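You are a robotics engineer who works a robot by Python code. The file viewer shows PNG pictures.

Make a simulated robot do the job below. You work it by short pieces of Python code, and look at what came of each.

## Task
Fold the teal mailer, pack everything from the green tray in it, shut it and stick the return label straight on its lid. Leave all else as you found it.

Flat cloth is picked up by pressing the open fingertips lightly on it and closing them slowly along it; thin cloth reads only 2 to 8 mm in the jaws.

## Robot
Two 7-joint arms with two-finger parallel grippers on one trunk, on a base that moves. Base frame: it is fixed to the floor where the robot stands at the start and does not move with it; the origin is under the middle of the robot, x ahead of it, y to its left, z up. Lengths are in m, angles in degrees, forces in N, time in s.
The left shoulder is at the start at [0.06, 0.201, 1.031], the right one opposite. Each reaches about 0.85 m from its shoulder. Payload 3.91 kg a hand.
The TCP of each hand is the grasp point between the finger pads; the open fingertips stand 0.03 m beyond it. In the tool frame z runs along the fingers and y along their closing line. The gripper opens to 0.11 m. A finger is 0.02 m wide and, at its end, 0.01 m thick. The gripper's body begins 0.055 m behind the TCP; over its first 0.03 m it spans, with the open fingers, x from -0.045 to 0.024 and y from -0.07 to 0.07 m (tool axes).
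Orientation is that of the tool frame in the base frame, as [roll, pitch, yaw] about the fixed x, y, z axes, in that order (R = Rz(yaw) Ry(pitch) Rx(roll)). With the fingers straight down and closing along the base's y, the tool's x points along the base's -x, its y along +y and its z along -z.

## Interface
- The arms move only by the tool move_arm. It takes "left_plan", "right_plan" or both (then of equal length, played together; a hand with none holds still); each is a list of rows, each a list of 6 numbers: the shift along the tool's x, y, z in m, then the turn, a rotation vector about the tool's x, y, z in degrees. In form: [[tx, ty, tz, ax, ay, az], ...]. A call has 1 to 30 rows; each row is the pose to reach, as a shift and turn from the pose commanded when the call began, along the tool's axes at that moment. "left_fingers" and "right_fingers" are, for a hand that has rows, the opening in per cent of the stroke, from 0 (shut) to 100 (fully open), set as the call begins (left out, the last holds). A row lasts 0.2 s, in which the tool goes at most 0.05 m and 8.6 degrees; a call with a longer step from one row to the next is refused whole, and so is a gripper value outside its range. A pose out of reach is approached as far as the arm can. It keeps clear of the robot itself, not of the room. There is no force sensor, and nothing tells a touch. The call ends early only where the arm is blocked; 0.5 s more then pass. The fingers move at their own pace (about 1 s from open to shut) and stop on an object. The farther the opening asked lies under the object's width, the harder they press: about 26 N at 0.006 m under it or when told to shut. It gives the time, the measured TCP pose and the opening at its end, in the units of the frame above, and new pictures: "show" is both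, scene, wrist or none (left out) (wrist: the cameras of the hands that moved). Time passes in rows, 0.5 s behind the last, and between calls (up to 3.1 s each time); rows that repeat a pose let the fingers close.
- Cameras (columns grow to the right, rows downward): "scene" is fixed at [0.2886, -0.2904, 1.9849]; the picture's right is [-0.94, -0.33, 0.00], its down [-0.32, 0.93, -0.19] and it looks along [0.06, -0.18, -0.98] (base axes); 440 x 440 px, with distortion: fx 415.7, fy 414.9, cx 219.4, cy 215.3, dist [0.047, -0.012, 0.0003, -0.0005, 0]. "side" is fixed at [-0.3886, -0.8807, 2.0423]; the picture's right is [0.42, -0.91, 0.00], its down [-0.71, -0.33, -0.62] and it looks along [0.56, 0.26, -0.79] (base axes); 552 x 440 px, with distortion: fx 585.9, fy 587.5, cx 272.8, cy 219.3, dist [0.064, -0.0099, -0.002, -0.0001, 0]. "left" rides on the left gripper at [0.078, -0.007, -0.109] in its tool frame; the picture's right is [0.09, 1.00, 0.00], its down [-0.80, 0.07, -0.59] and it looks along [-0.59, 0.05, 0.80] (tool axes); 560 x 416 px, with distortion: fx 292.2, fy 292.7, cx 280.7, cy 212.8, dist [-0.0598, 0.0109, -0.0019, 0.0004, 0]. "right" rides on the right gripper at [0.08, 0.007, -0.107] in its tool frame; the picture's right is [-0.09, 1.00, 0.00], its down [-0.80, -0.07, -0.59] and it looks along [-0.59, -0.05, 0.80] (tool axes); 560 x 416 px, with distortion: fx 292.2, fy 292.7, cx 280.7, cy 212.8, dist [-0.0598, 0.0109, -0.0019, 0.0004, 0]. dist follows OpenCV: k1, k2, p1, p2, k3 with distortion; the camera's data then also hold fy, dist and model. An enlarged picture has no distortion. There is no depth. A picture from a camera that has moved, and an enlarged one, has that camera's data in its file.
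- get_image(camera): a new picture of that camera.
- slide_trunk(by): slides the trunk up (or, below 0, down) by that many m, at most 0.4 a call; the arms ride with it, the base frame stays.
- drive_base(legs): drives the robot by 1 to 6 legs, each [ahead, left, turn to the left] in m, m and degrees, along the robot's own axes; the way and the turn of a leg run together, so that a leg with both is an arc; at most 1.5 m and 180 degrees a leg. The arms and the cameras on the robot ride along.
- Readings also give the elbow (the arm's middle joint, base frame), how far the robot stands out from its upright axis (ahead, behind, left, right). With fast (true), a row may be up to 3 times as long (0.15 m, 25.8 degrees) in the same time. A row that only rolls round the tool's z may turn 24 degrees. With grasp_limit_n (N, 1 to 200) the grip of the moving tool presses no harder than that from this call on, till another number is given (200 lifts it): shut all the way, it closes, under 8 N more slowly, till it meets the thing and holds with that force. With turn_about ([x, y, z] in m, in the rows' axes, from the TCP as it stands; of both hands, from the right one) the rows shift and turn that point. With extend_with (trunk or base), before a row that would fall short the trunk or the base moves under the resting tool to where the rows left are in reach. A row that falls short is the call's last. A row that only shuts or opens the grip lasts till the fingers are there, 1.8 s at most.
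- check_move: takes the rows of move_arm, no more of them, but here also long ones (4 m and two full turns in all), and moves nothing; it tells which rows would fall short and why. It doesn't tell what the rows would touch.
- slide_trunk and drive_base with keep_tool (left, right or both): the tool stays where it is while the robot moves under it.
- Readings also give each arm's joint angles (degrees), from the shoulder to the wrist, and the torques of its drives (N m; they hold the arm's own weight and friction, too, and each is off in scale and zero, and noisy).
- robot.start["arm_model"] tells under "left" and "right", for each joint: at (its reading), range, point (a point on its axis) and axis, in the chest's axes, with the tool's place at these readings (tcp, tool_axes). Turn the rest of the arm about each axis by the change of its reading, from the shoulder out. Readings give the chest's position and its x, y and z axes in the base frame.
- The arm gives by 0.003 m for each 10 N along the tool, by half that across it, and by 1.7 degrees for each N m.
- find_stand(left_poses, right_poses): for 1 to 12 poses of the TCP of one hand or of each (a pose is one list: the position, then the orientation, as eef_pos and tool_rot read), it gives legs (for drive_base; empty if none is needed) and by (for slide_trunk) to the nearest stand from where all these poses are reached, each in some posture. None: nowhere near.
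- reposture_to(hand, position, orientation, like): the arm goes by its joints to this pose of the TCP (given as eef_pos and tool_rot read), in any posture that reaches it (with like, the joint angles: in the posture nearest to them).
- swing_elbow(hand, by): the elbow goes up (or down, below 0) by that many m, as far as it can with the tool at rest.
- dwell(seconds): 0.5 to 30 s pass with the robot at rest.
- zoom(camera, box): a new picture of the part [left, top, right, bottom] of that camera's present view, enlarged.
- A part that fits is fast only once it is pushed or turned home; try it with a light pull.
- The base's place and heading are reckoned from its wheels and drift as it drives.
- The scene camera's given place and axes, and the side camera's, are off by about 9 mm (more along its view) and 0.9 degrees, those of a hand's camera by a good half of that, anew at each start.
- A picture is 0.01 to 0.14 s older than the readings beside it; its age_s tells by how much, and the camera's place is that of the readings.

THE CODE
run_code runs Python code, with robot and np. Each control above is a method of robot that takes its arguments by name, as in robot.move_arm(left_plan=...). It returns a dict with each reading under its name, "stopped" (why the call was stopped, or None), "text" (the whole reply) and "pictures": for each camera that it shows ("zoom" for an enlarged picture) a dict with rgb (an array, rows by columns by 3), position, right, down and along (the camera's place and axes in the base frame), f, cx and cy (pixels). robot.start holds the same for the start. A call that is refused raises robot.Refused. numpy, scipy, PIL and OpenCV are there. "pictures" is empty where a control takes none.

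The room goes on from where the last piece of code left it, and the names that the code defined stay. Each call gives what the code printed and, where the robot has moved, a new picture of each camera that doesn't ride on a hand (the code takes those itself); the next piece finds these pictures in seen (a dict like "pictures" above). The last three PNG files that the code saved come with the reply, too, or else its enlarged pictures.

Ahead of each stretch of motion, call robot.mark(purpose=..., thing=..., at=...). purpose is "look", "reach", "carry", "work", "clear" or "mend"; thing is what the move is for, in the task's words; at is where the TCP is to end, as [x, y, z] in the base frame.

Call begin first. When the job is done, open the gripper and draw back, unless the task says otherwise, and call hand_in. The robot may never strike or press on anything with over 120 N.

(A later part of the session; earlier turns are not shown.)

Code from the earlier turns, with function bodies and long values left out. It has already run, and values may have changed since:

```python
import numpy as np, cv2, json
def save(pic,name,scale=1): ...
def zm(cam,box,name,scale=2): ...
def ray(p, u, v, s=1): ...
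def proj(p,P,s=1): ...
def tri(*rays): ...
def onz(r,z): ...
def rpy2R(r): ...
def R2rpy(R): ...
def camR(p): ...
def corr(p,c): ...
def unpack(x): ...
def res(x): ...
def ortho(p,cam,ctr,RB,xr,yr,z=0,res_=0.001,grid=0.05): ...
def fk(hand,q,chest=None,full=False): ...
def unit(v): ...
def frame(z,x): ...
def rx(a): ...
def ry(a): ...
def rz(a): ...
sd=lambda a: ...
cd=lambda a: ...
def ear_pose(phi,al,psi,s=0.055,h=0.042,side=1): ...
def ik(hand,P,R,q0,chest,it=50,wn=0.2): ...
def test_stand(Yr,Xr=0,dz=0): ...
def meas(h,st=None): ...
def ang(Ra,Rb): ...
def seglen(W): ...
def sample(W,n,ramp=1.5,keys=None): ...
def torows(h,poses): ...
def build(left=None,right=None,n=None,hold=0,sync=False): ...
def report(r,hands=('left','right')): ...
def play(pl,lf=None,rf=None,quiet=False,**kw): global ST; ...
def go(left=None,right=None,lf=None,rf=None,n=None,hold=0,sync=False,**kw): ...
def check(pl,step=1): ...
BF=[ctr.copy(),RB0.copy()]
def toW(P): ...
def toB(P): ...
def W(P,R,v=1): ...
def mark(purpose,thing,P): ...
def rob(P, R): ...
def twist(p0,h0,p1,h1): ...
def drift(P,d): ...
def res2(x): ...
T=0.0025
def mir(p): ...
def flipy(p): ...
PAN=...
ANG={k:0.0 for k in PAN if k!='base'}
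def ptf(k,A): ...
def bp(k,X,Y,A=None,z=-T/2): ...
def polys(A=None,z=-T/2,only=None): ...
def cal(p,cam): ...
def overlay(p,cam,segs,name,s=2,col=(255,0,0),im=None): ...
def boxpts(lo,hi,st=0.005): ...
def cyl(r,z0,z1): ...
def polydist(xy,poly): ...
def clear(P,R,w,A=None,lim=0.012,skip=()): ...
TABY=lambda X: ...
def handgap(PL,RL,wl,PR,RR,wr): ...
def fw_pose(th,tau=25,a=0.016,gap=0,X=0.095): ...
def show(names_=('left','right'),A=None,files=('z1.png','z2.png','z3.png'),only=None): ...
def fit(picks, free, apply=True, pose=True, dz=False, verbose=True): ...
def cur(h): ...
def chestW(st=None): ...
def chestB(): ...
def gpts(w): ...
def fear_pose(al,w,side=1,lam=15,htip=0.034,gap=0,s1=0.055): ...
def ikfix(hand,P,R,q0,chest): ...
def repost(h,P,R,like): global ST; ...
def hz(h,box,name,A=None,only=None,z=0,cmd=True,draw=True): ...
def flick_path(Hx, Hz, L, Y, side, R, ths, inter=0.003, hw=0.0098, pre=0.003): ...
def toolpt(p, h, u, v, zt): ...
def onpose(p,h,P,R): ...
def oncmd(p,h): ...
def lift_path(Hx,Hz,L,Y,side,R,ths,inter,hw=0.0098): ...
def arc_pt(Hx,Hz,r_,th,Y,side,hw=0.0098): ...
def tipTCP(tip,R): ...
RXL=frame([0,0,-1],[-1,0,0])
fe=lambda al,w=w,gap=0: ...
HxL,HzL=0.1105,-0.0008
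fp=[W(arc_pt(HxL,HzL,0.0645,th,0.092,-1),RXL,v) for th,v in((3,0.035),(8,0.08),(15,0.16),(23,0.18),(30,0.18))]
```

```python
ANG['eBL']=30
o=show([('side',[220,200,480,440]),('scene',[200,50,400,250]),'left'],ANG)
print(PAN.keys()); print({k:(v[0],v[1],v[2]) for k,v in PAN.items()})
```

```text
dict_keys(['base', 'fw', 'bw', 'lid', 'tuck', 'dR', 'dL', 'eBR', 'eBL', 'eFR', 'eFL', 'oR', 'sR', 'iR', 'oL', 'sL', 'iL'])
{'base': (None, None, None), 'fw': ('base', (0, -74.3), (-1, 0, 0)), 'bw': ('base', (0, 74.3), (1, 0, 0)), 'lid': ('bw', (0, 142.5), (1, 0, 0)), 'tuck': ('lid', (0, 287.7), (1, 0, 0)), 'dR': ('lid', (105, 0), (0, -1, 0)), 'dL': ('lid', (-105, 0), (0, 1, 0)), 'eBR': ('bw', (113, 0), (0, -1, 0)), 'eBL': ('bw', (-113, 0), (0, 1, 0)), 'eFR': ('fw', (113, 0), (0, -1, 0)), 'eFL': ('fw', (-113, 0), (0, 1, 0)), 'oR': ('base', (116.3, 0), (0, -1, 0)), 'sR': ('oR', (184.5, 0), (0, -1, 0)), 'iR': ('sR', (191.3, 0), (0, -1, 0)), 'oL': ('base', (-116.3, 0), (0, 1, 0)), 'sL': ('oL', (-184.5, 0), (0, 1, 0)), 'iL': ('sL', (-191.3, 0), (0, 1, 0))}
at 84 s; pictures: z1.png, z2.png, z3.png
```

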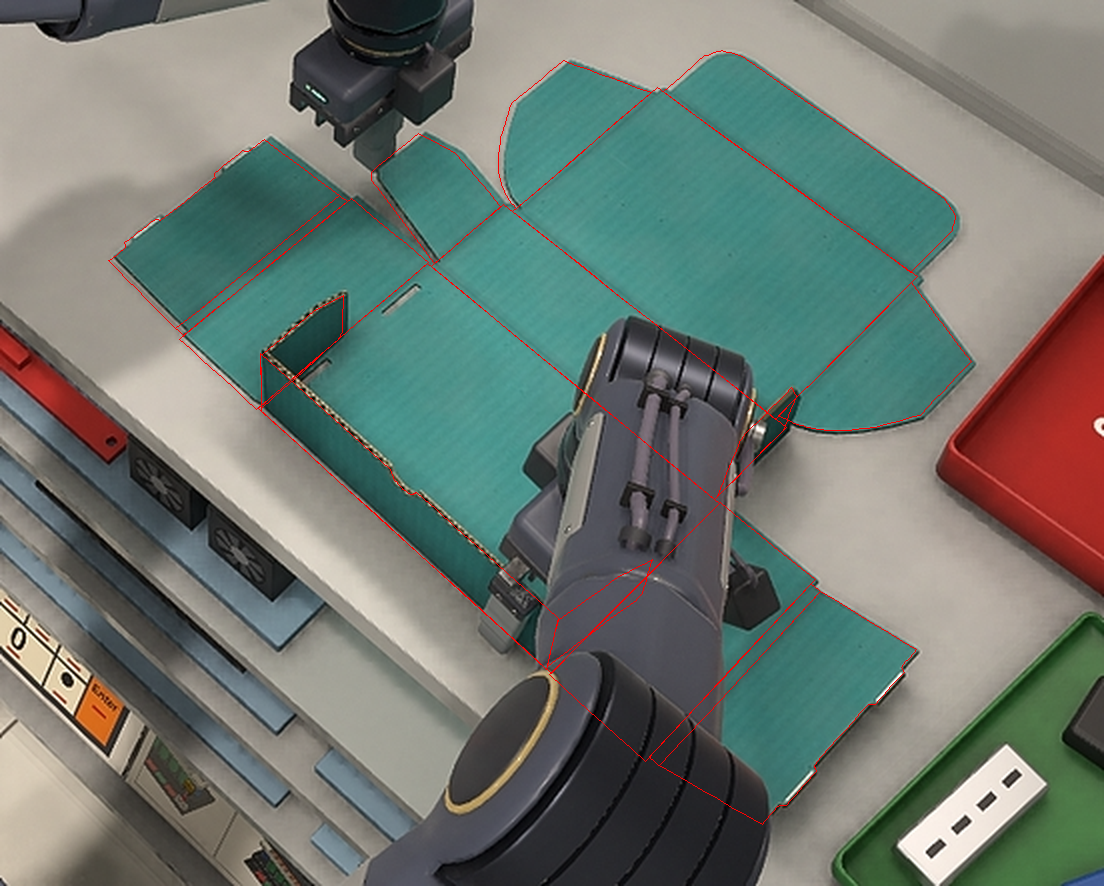

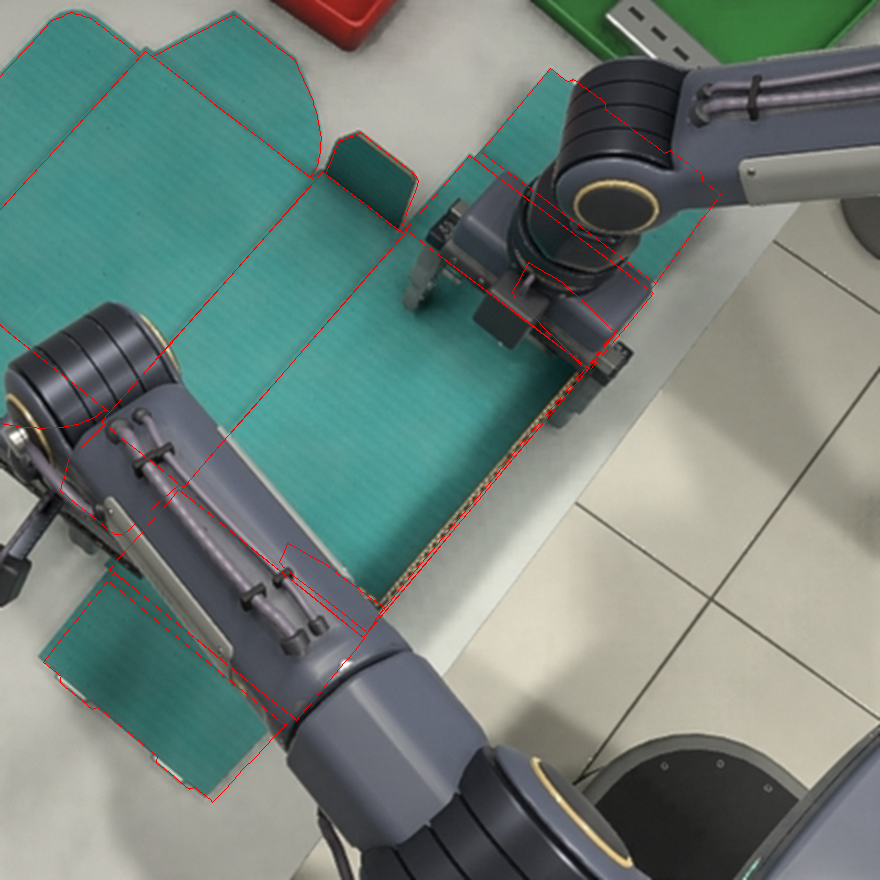

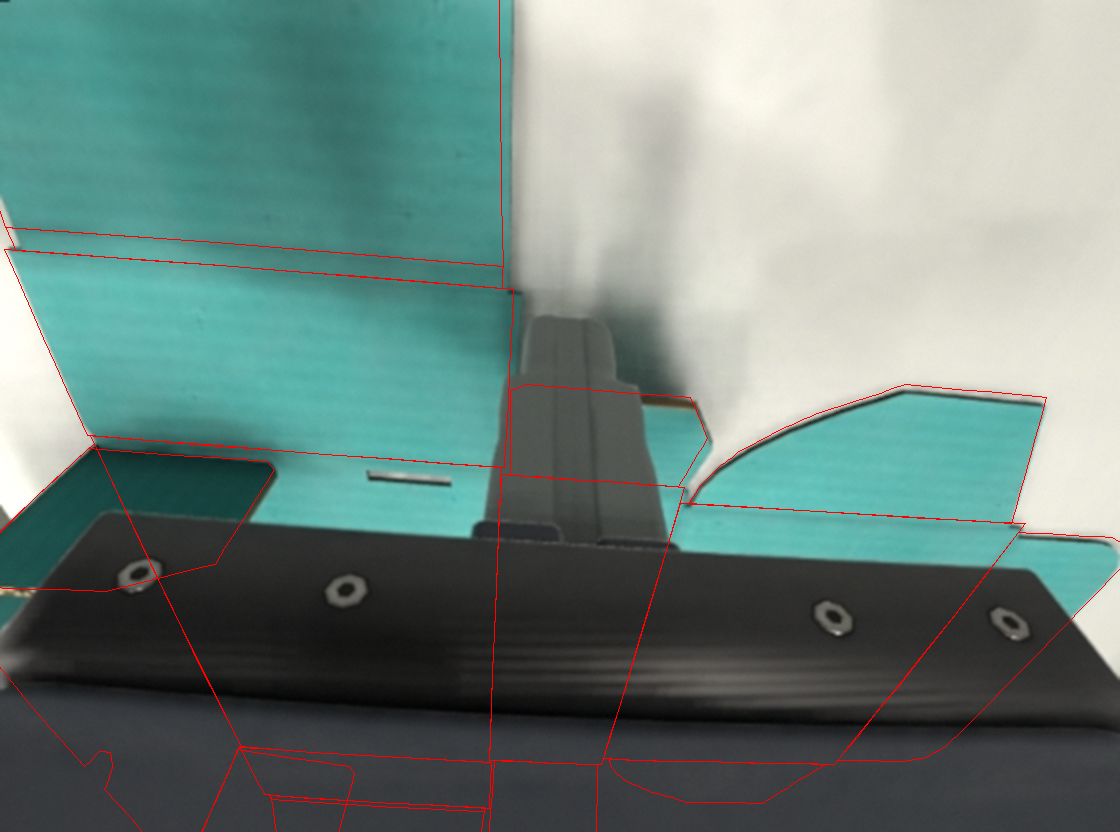

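```python
ths=[40,50,60,70,80,90,100,110,120,130,140,150,158,167]
rs=[.065]*6+[.0655]*4+[.065,.064,.063,.062]
PR,RR=cur('right')
for th,r_ in zip(ths,rs):
    P=arc_pt(HxL,HzL,r_,th,0.093,-1); A=dict(ANG,eBL=th)
    print(th,np.round(P,4),clear(P,RXL,0.0,A,0.01),handgap(P,RXL,0,PR,RR,0.11))
print(PAN['eBL'][3])
```

```text
40 [-0.1709  0.093   0.07  ] {('fp', 'eBL'): np.float64(0.0), ('fm', 'eBL'): np.float64(0.0)} 180.7
50 [-0.163   0.093   0.0782] {('fp', 'eBL'): np.float64(0.0), ('fm', 'eBL'): np.float64(0.0)} 174.6
60 [-0.1539  0.093   0.0849] {('fp', 'eBL'): np.float64(0.0), ('fm', 'eBL'): np.float64(0.0)} 167.1
70 [-0.1437  0.093   0.0899] {('fp', 'eBL'): np.float64(0.0), ('fm', 'eBL'): np.float64(0.0)} 158.6
80 [-0.1328  0.093   0.093 ] {('fp', 'eBL'): np.float64(0.0), ('fm', 'eBL'): np.float64(0.0)} 149.3
90 [-0.1216  0.093   0.0942] {('fp', 'eBL'): np.float64(0.0), ('fm', 'eBL'): np.float64(0.0)} 139.4
100 [-0.1102  0.093   0.0939] {('fp', 'eBL'): np.float64(0.0), ('fm', 'eBL'): np.float64(0.0)} 129.3
110 [-0.0991  0.093   0.0912] {('fp', 'eBL'): np.float64(0.0), ('fm', 'eBL'): np.float64(0.0)} 119.1
120 [-0.0886  0.093   0.0865] {('fp', 'eBL'): np.float64(0.0), ('fm', 'eBL'): np.float64(0.0)} 109.3
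130 [-0.0792  0.093   0.0802] {('fp', 'eBL'): np.float64(0.0), ('fm', 'eBL'): np.float64(0.0)} 100.5
140 [-0.0713  0.093   0.0719] {('fp', 'eBL'): np.float64(0.0), ('fm', 'eBL'): np.float64(0.0)} 93.1
150 [-0.0655  0.093   0.0623] {('fp', 'eBL'): np.float64(0.0), ('fm', 'eBL'): np.float64(0.0)} 87.1
158 [-0.0624  0.093   0.054 ] {('fp', 'eBL'): np.float64(0.0), ('fm', 'eBL'): np.float64(0.0)} 83.6
167 [-0.0602  0.093   0.0444] {('fp', 'eBL'): np.float64(0.0), ('fm', 'eBL'): np.float64(0.0)} 80.8
[(-113, 77.5), (-179, 77.5), (-183, 81.5), (-183, 124.5), (-158, 137), (-113, 140)]
at 84 s; pictures: none, as the robot has not moved
```

```python
wp=[W(arc_pt(HxL,HzL,r_,th,0.093,-1),RXL,0.3) for th,r_ in zip(ths,rs)]
mark('work','teal mailer: left back ear',wp[-1][0])
r=go(left=wp,hold=0)
ANG['eBL']=167
o=show([('side',[220,200,400,380]),'left'],ANG)
```

```text
t 87.2 stopped None
left B [-60.   91.9  45.1] meas-cmd mm [ 0.2 -1.1  0.7] deg [0.1  0.1  0.18] w 0.0001 q [-13.5, 61.2, 4.7, 50.0, -24.3, 75.9, -64.0] tau [-5.64, -19.94, 1.78, -5.21, -0.13, -0.11, -0.22]
right B [ 85.1 -20.   31.1] meas-cmd mm [2.1 2.4 5.2] deg [ 1.29 -0.1  -0.67] w 0.1094 q [-9.3, 43.5, 8.0, 86.4, -21.8, 54.7, -63.6] tau [-4.55, -8.24, 2.59, -1.48, 0.36, 0.05, -0.24]
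chest [-0.2546, -0.5294, 1.0312]
at 87 s; pictures: scene, side, z1.png, z2.png
```

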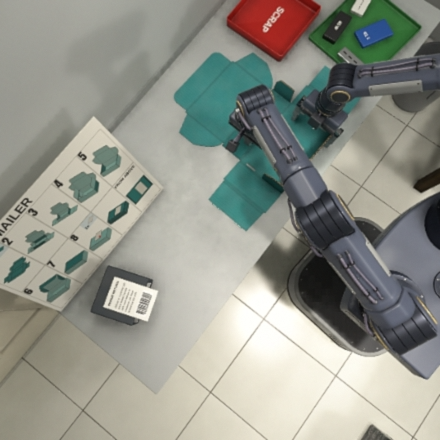

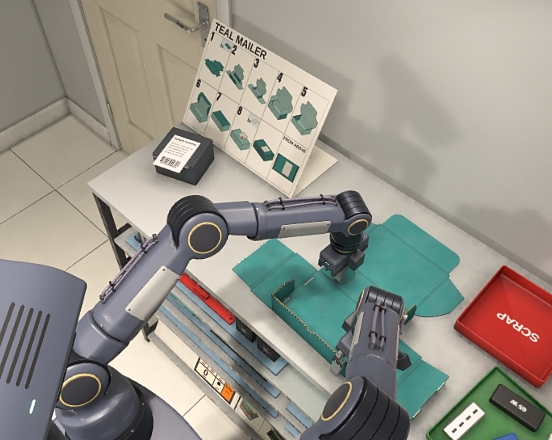

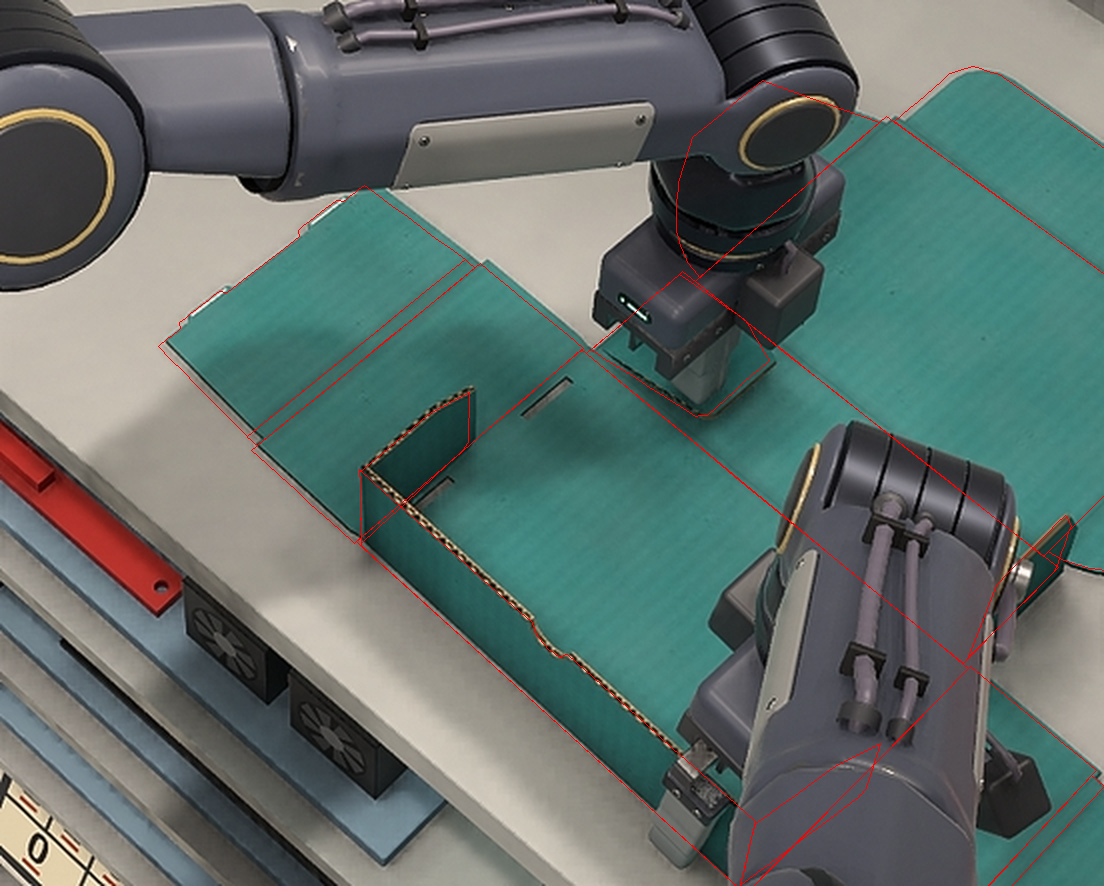

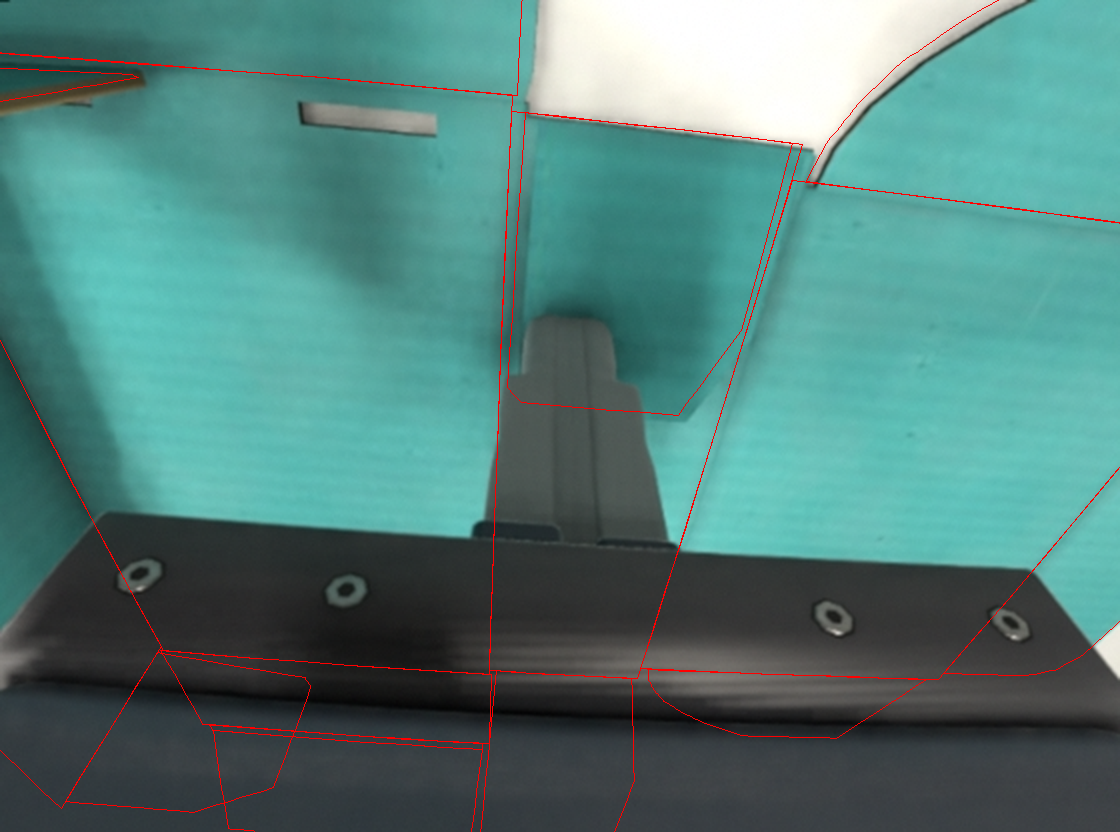

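```python
wp=[W(arc_pt(HxL,HzL,0.0615,th,0.093+0.009*(167-th)/87,-1),RXL,0.45) for th in (155,140,125,110,95,80)]
mark('clear','teal mailer: left back ear',wp[-1][0])
r=go(left=wp)
ANG['eBL']=86
o=show([('side',[220,200,400,380]),('scene',[200,50,400,250]),'left'],ANG)
```

```text
t 88.9 stopped None
left B [-132.3  101.3   90.4] meas-cmd mm [-0.1 -0.7  0.9] deg [0.1  0.1  0.18] w 0.0001 q [-8.4, 55.4, 4.7, 48.5, -24.0, 81.0, -71.4] tau [-5.7, -18.56, 1.74, -5.64, -0.16, -0.17, -0.25]
right B [ 85.1 -20.   31.1] meas-cmd mm [2.1 2.4 5.2] deg [ 1.29 -0.2  -0.67] w 0.1094 q [-9.3, 43.5, 8.0, 86.4, -21.8, 54.7, -63.6] tau [-4.6, -8.24, 2.57, -1.67, 0.42, 0.01, -0.2]
chest [-0.2545, -0.5292, 1.0312]
at 89 s; pictures: scene, side, z1.png, z2.png, z3.png
```

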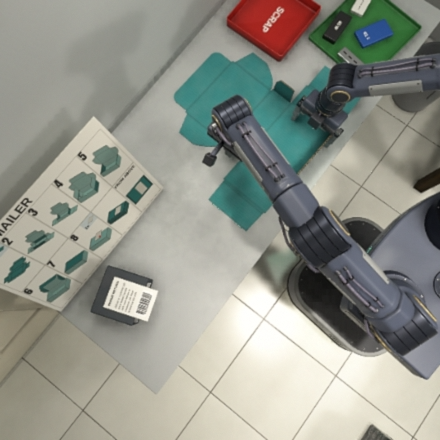

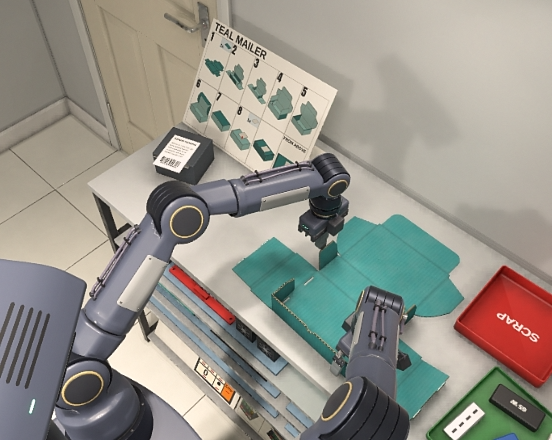

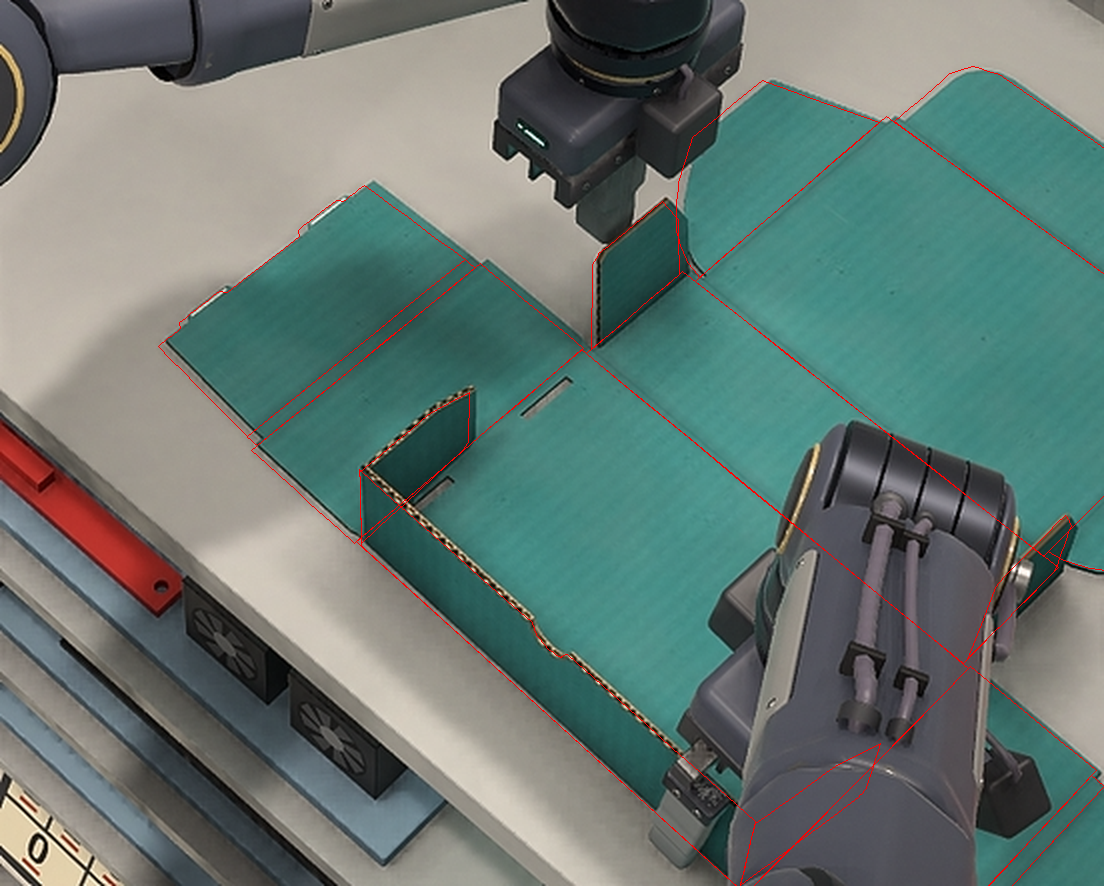

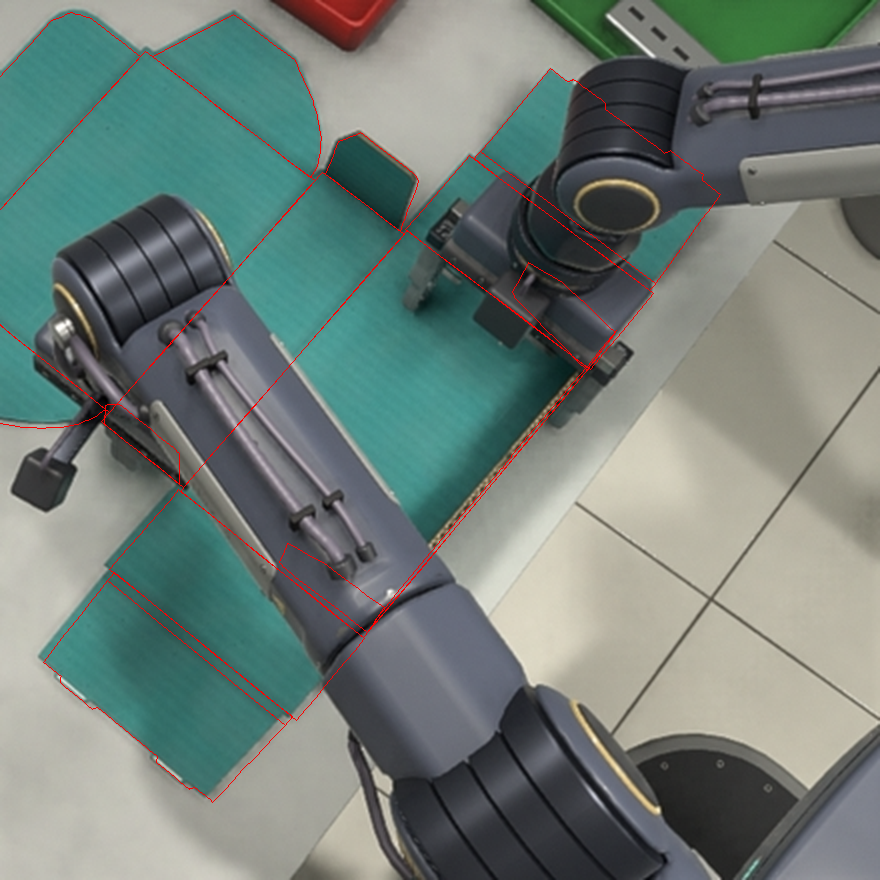

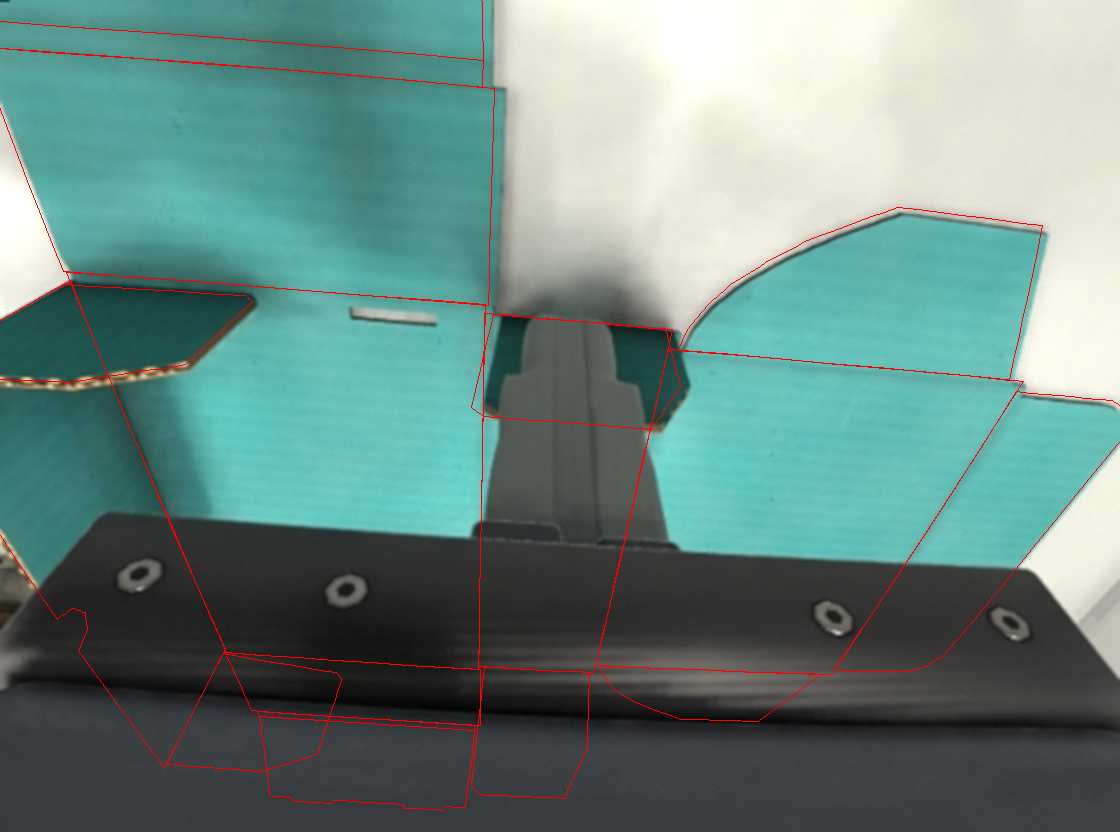

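```python
for k,v in PAN.items(): print(k,v[3])
pS=hz('side',[220,200,400,380],'z1.png',draw=False); pC=hz('scene',[200,50,400,250],'z2.png',draw=False); pL=hz('left',[0,0,560,416],'z3.png',draw=False)
```

```text
base [(-116.3, -74.3), (116.3, -74.3), (116.3, 74.3), (-116.3, 74.3)]
fw [(-113, -74.3), (-113, -142.2), (-10, -142.2), (-7, -135), (0, -132), (7, -135), (10, -142.2), (113, -142.2), (113, -74.3)]
bw [(-113, 74.3), (113, 74.3), (113, 142.5), (-113, 142.5)]
lid [(-105, 142.5), (105, 142.5), (105, 287.7), (-105, 287.7)]
tuck [(-100, 287.7), (100, 287.7), (100, 332), (95, 344), (82, 350), (-82, 350), (-95, 344), (-100, 332)]
dR [(105, 146), (114, 148), (123, 152.5), (132, 159), (141, 169), (150, 181), (164, 207), (164, 260), (105, 281.5)]
dL [(-105, 146), (-114, 148), (-123, 152.5), (-132, 159), (-141, 169), (-150, 181), (-164, 207), (-164, 260), (-105, 281.5)]
eBR [(113, 77.5), (179, 77.5), (183, 81.5), (183, 124.5), (158, 137), (113, 140)]
eBL [(-113, 77.5), (-179, 77.5), (-183, 81.5), (-183, 124.5), (-158, 137), (-113, 140)]
eFR [(113, -77.5), (179, -77.5), (183, -81.5), (183, -124.5), (158, -137), (113, -140)]
eFL [(-113, -77.5), (-179, -77.5), (-183, -81.5), (-183, -124.5), (-158, -137), (-113, -140)]
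oR [(116.3, -75.5), (184.5, -75.5), (184.5, 75.5), (116.3, 75.5)]
sR [(184.5, -72), (191.3, -72), (191.3, 72), (184.5, 72)]
iR [(191.3, -72), (257.4, -68.3), (257.4, -54), (260.5, -52), (260.5, -26), (257.4, -24), (257.4, 24), (260.5, 26), (260.5, 52), (257.4, 54), (257.4, 68.3), (191.3, 72)]
oL [(-116.3, -75.5), (-184.5, -75.5), (-184.5, 75.5), (-116.3, 75.5)]
sL [(-184.5, -72), (-191.3, -72), (-191.3, 72), (-184.5, 72)]
iL [(-191.3, -72), (-257.4, -68.3), (-257.4, -54), (-260.5, -52), (-260.5, -26), (-257.4, -24), (-257.4, 24), (-260.5, 26), (-260.5, 52), (-257.4, 54), (-257.4, 68.3), (-191.3, 72)]
at 89 s; pictures: z1.png, z2.png, z3.png
```

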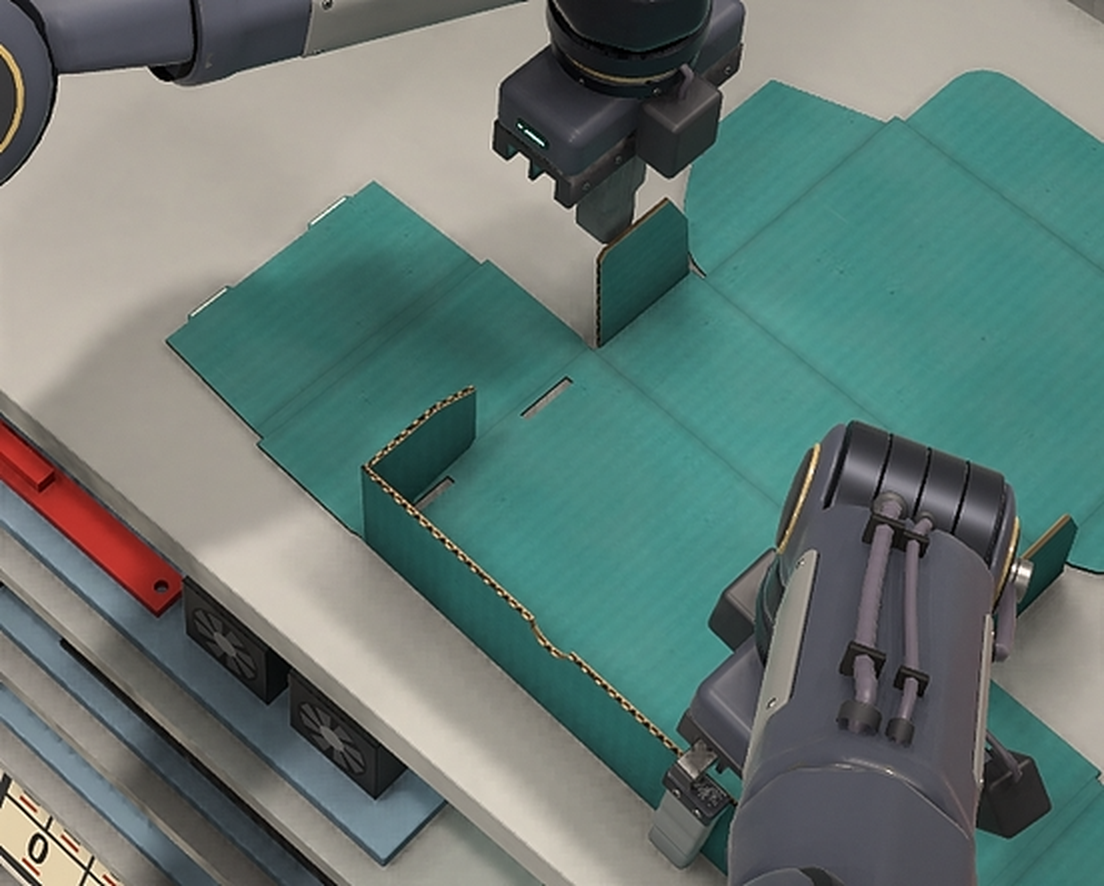

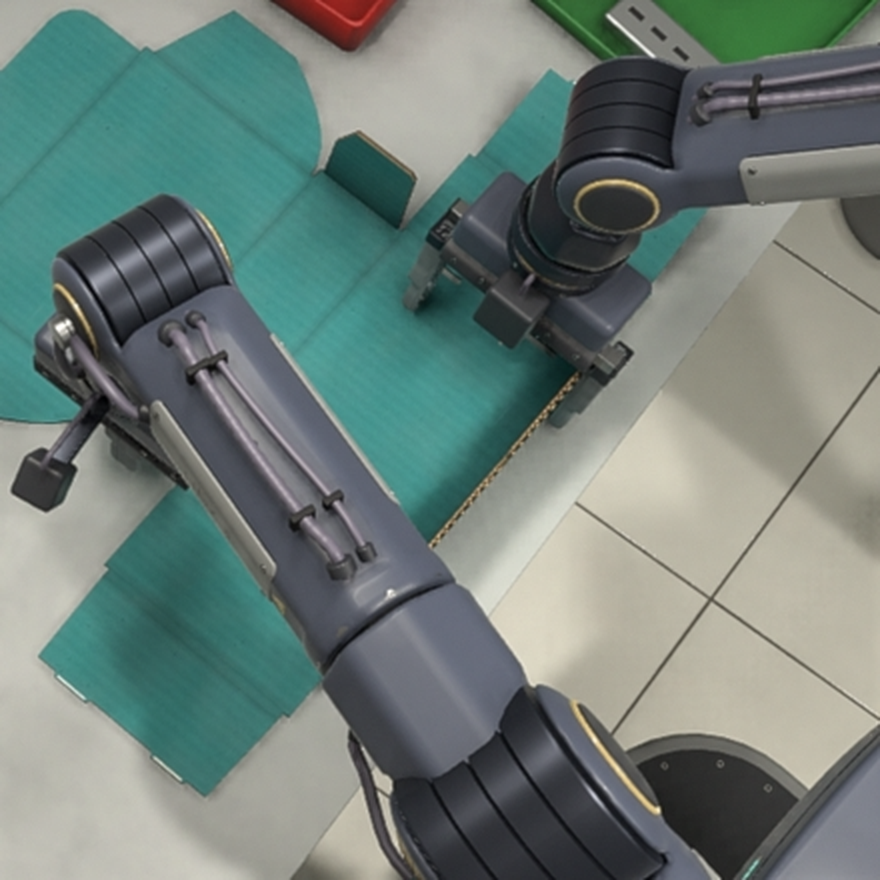

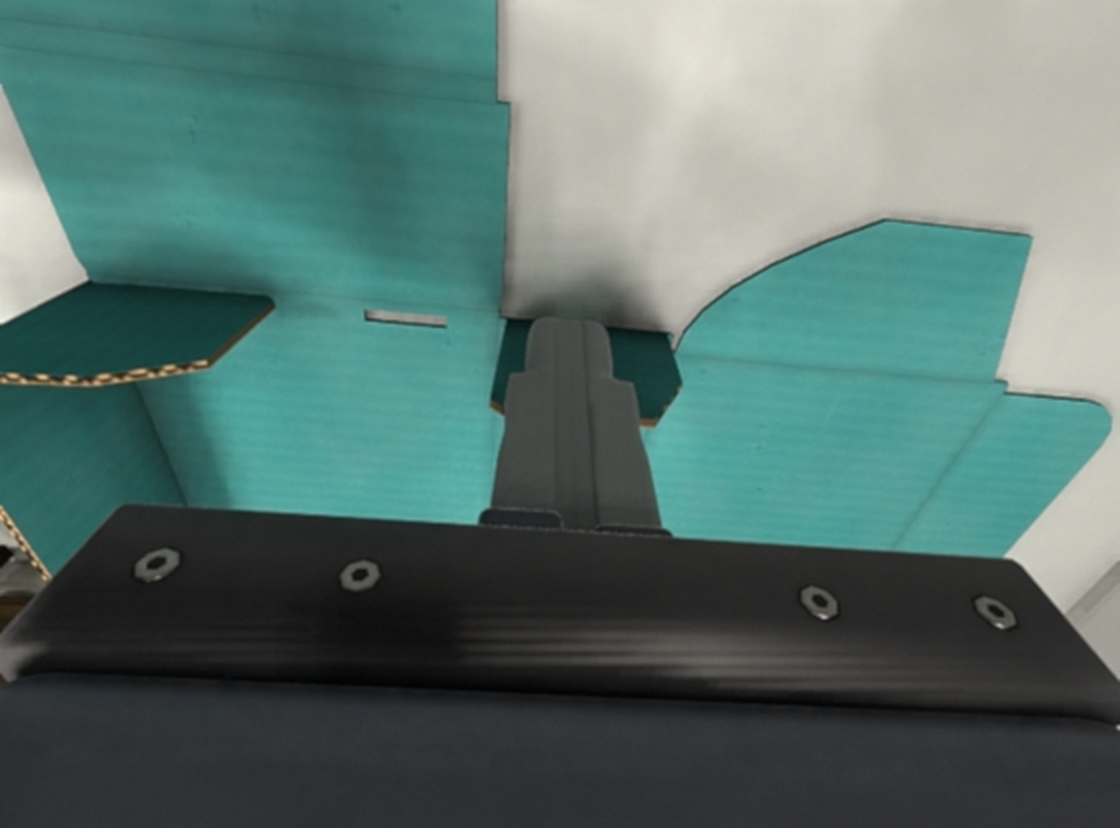

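```python
pk=[('side',pS,374,181,'iL',-257.4,68.3,0),('side',pS,166,340,'iL',-257.4,-68.3,0),('side',pS,486,260,'oL',-184.5,75.5,0),('side',pS,258,444,'oL',-184.5,-75.5,0),('side',pS,774,80,'dL',-164,260,0),
('side',pS,473,387,'eFL',-183,-124.5,-T/2),('side',pS,667,200,'eBL',-183,124.5,-T/2),('side',pS,1068,516,'eBR',183,124.5,-T/2),('side',pS,1099,774,'oR',184.5,75.5,0),('side',pS,367,467,'fw',-113,-142.2,-T/2),
('scene',pC,38,656,'iL',-257.4,68.3,0),('scene',pC,207,797,'iL',-257.4,-68.3,0),('scene',pC,105,566,'oL',-184.5,75.5,0),('scene',pC,234,11,'dR',164,260,0),('scene',pC,551,69,'iR',257.4,68.3,0),('scene',pC,470,154,'oR',184.5,75.5,0),('scene',pC,358,132,'eBR',183,124.5,-T/2),
('left',pL,510,102,'oL',-184.5,75.5,0),('left',pL,886,220,'dL',-164,207,0),('left',pL,1031,236,'dL',-164,260,0),('left',pL,653,425,'eBL',-183,124.5,-T/2),('left',pL,208,364,'eFL',-183,-124.5,-T/2)]
s=fit(pk,['eBL','eFL','eBR','fw','iR'],apply=True)
print(cur('left')[0],cur('right')[0])
```

```text
shift mm [ 0.8  1.9 -0. ] yaw -0.56 {'eBL': np.float64(85.2), 'eFL': np.float64(88.2), 'eBR': np.float64(90.5), 'fw': np.float64(89.0), 'iR': np.float64(19.8)} res mm [0.5 0.4 0.9 0.2 1.2 1.1 0.8 0.8 1.2 1.  1.1 0.3 2.2 2.  1.2 1.3 1.  1.3 2.2 3.  0.3 1.1]
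[-0.134   0.0988  0.0895] [ 0.0825 -0.0235  0.0259]
at 89 s; pictures: none, as the robot has not moved
```

```python
wB=0.078
def bw_pose(ph,X=-0.115,lead=0.002):
    s_=0.021+(0.0743-wB/2-0.021)*min(1,ph/60); h=0.0657-s_*3/45
    Y=0.0743+h*cd(ph)-s_*sd(ph); z=-T/2+h*sd(ph)+s_*cd(ph)
    k=min(1,ph/15)
    return np.array([X,Y-wB/2-lead*k*cd(ph)+0.001,z+0.03-0.002*k*sd(ph)])
PR,RR=cur('right')
for ph in range(0,91,10):
    P=bw_pose(ph); A=dict(ANG,bw=ph)
    print(ph,np.round(P,4),clear(P,RXL,wB,A,0.012),clear(PR,RR,0.11,A,0.02,skip=('base','fw','eFR','oR')))
pl=build(left=[W([-0.134,0.104,0.062],RXL,0.2),W([-0.115,0.105,0.051],RXL,0.25)]+[W(bw_pose(ph),RXL,0.3) for ph in range(0,91,10)])
r=check(pl)
```

```text
0 [-0.115   0.1006  0.0498] {('fp', 'eBL'): np.float64(1.0)} {('fp', 'table'): np.float64(-2.7), ('fm', 'table'): np.float64(-2.7)}
10 [-0.115   0.0941  0.0627] {('fp', 'eBL'): np.float64(0.0), ('fm', 'eBL'): np.float64(11.0)} {('fp', 'table'): np.float64(-2.7), ('fm', 'table'): np.float64(-2.7)}
20 [-0.115   0.0857  0.0742] {('fp', 'eBL'): np.float64(0.0), ('fm', 'eBL'): np.float64(8.1)} {('body', 'eBR'): np.float64(14.4), ('fp', 'table'): np.float64(-2.7), ('fm', 'table'): np.float64(-2.7), ('fm', 'eBR'): np.float64(17.2)}
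30 [-0.115   0.0758  0.084 ] {('fp', 'eBL'): np.float64(0.0), ('fm', 'eBL'): np.float64(7.5)} {('body', 'eBR'): np.float64(11.5), ('fp', 'table'): np.float64(-2.7), ('fm', 'table'): np.float64(-2.7), ('fm', 'eBR'): np.float64(13.9)}
40 [-0.115   0.0639  0.0918] {('fp', 'eBL'): np.float64(0.0), ('fm', 'eBL'): np.float64(11.1)} {('body', 'eBR'): np.float64(7.6), ('fp', 'table'): np.float64(-2.7), ('fm', 'table'): np.float64(-2.7), ('fm', 'eBR'): np.float64(13.4)}
50 [-0.115   0.0506  0.097 ] {('fp', 'eBL'): np.float64(0.0)} {('body', 'eBR'): np.float64(1.4), ('fp', 'table'): np.float64(-2.7), ('fm', 'table'): np.float64(-2.7), ('fm', 'eBR'): np.float64(12.4)}
60 [-0.115   0.0364  0.0995] {('fp', 'eBL'): np.float64(0.0)} {('body', 'eBR'): np.float64(0.0), ('fp', 'table'): np.float64(-2.7), ('fm', 'table'): np.float64(-2.7), ('fm', 'eBR'): np.float64(11.8)}
70 [-0.115   0.0241  0.0985] {('fp', 'eBL'): np.float64(0.0), ('fm', 'eFL'): np.float64(8.0)} {('body', 'eBR'): np.float64(4.7), ('fp', 'table'): np.float64(-2.7), ('fm', 'table'): np.float64(-2.7), ('fm', 'eBR'): np.float64(12.7)}
80 [-0.115   0.0122  0.0953] {('fp', 'eBL'): np.float64(0.0), ('fm', 'eFL'): np.float64(2.8)} {('body', 'eBR'): np.float64(8.8), ('fp', 'table'): np.float64(-2.7), ('fm', 'table'): np.float64(-2.7), ('fm', 'eBR'): np.float64(13.3)}
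90 [-0.115   0.001   0.0901] {('body', 'lid'): np.float64(2.1), ('body', 'dL'): np.float64(2.1), ('fp', 'eBL'): np.float64(0.0), ('fm', 'eFL'): np.float64(0.0)} {('body', 'eBR'): np.float64(14.4), ('fp', 'table'): np.float64(-2.7), ('fm', 'table'): np.float64(-2.7), ('fm', 'eBR'): np.float64(14.1)}
every row is in reach
at 89 s; pictures: scene, side
```

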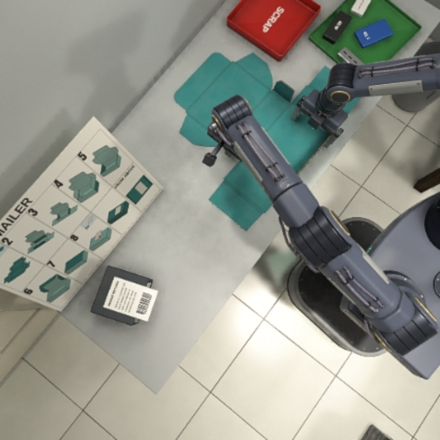

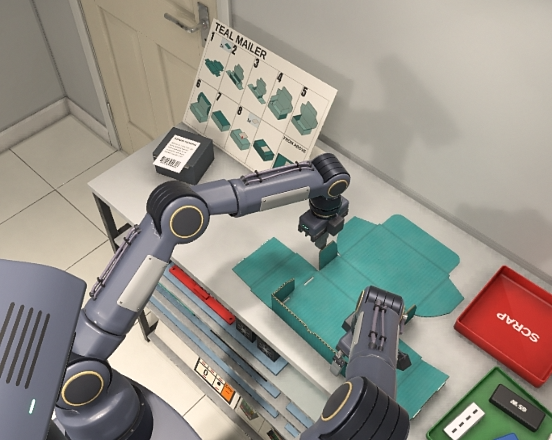

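```python
PR,RR=cur('right')
RA2=ry(-8)@RR
edge=PR+RR@np.array([0.01,0,0.03]); PA2=edge-RA2@np.array([0.01,0,0.03])+[0,0,-0.0045]
print(PA2,np.round(RA2,3))
for ph in (30,45,55,65,80): print(ph,clear(PA2+[0,0,0.008],RA2,0.11,dict(ANG,bw=ph),0.02,skip=('base','fw','eFR','oR')))
lw=[W([-0.134,0.104,0.060],RXL,0.16),W([-0.115,0.105,0.051],RXL,0.2)]
mark('reach','teal mailer: back wall',lw[-1][0])
r=go(left=lw,right=[W(PA2,RA2,0.2)],lf=100*wB/0.11)
pS=hz('side',[260,200,400,340],'z1.png',ANG); pL=hz('left',[0,0,560,416],'z2.png',ANG)
```

```text
[ 0.0782 -0.0235  0.0203] [[ 1.     0.011  0.   ]
 [ 0.011 -1.    -0.002]
 [-0.     0.002 -1.   ]]
30 {('body', 'eBR'): np.float64(19.5), ('fp', 'table'): np.float64(0.9), ('fm', 'table'): np.float64(0.7)}
45 {('body', 'eBR'): np.float64(13.4), ('fp', 'table'): np.float64(0.9), ('fm', 'table'): np.float64(0.7)}
55 {('body', 'eBR'): np.float64(10.3), ('fp', 'table'): np.float64(0.9), ('fm', 'table'): np.float64(0.7)}
65 {('body', 'eBR'): np.float64(13.3), ('fp', 'table'): np.float64(0.9), ('fm', 'table'): np.float64(0.7)}
80 {('body', 'eBR'): np.float64(17.9), ('fp', 'table'): np.float64(0.9), ('fm', 'table'): np.float64(0.7)}
t 91.1 stopped None
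left B [-115.9  104.3   50.9] meas-cmd mm [-0.9 -0.7 -0.1] deg [-0.2   0.2   0.14] w 0.0783 q [-8.8, 60.0, 4.5, 47.6, -24.3, 77.7, -70.3] tau [-6.26, -19.9, 1.89, -5.57, -0.08, -0.05, -0.22]
right B [ 79.9 -22.3  31.2] meas-cmd mm [ 1.7  1.2 10.9] deg [ 1.39 -0.09 -0.38] w 0.1097 q [-15.4, 45.4, 4.3, 84.6, -26.6, 58.2, -58.1] tau [-3.8, -4.77, 2.19, 0.6, 0.76, -0.23, -0.23]
chest [-0.2549, -0.5291, 1.0312]
at 91 s; pictures: scene, side, z1.png, z2.png
```

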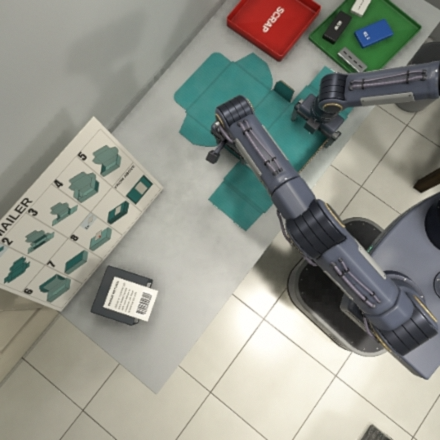

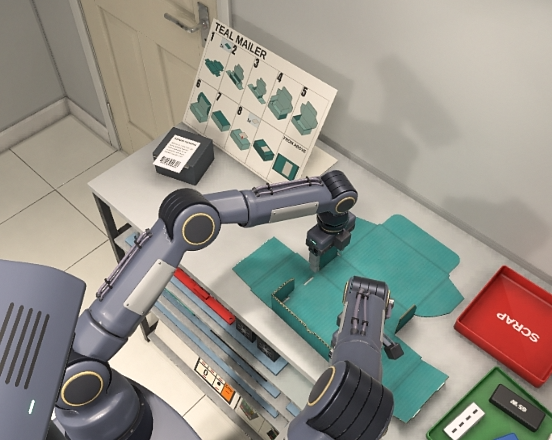

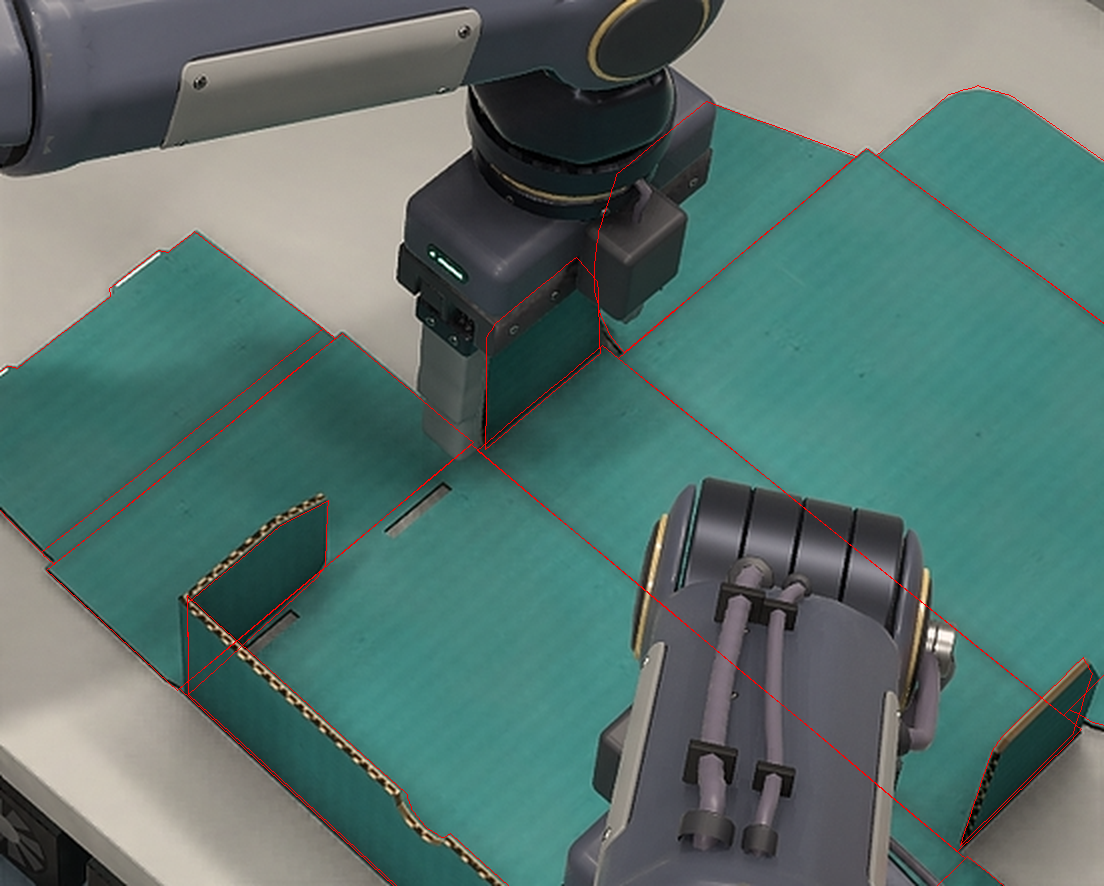

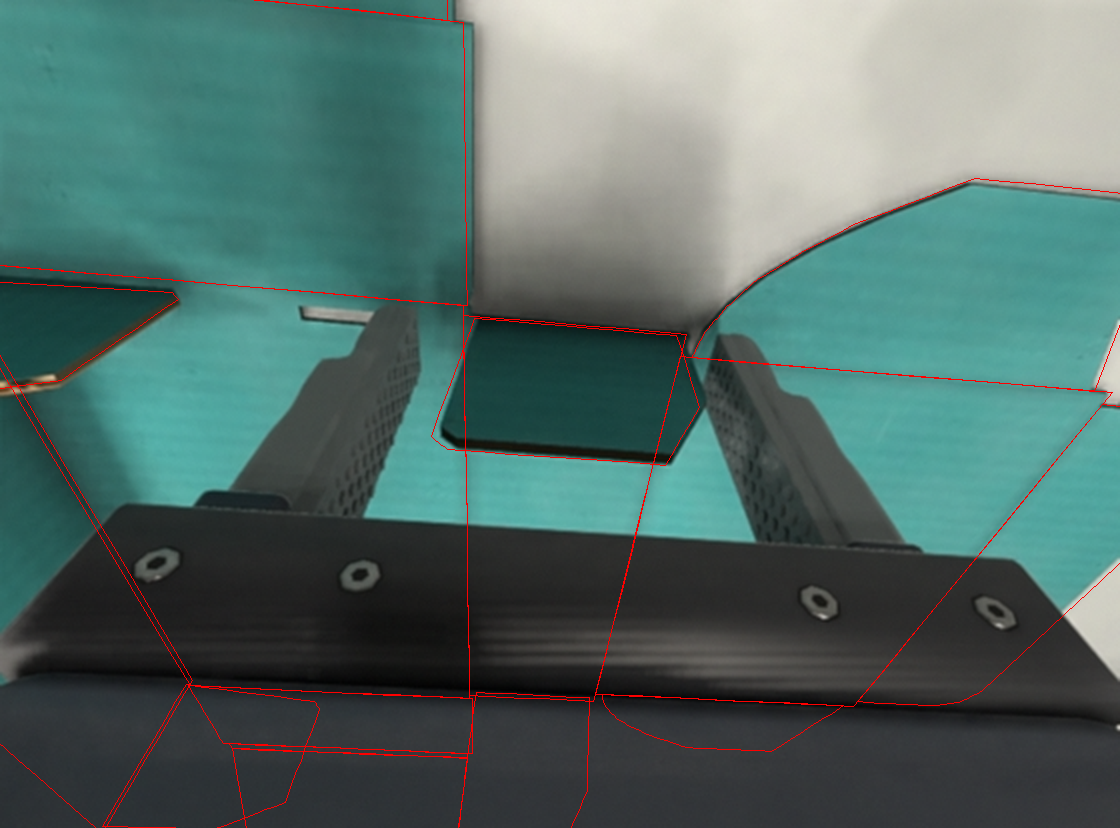

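```python
mark('work','teal mailer: back wall',toW(bw_pose(90)))
r=go(left=[W(bw_pose(ph),RXL,0.13 if ph<11 else 0.2) for ph in (0,5,10,20,30,40)])
ANG['bw']=38
pS=hz('side',[220,170,480,410],'z1.png',ANG); pL=hz('left',[0,0,560,416],'z2.png',ANG)
```

```text
t 93.5 stopped None
left B [-114.7   62.9   91.5] meas-cmd mm [ 0.3 -1.  -0.3] deg [-0.2   0.1   0.14] w 0.0783 q [-10.5, 50.1, 4.8, 59.6, -24.0, 76.7, -67.2] tau [-5.89, -17.78, 2.15, -5.78, -0.04, 0.03, -0.2]
right B [ 78.8 -22.   31. ] meas-cmd mm [ 0.6  1.5 10.7] deg [1.39 0.12 0.32] w 0.1089 q [-15.2, 45.5, 4.5, 84.6, -26.7, 58.2, -58.8] tau [-3.03, -5.18, 1.23, -0.04, 0.63, -0.24, 0.19]
chest [-0.2556, -0.53, 1.0319]
at 94 s; pictures: scene, side, z1.png, z2.png
```

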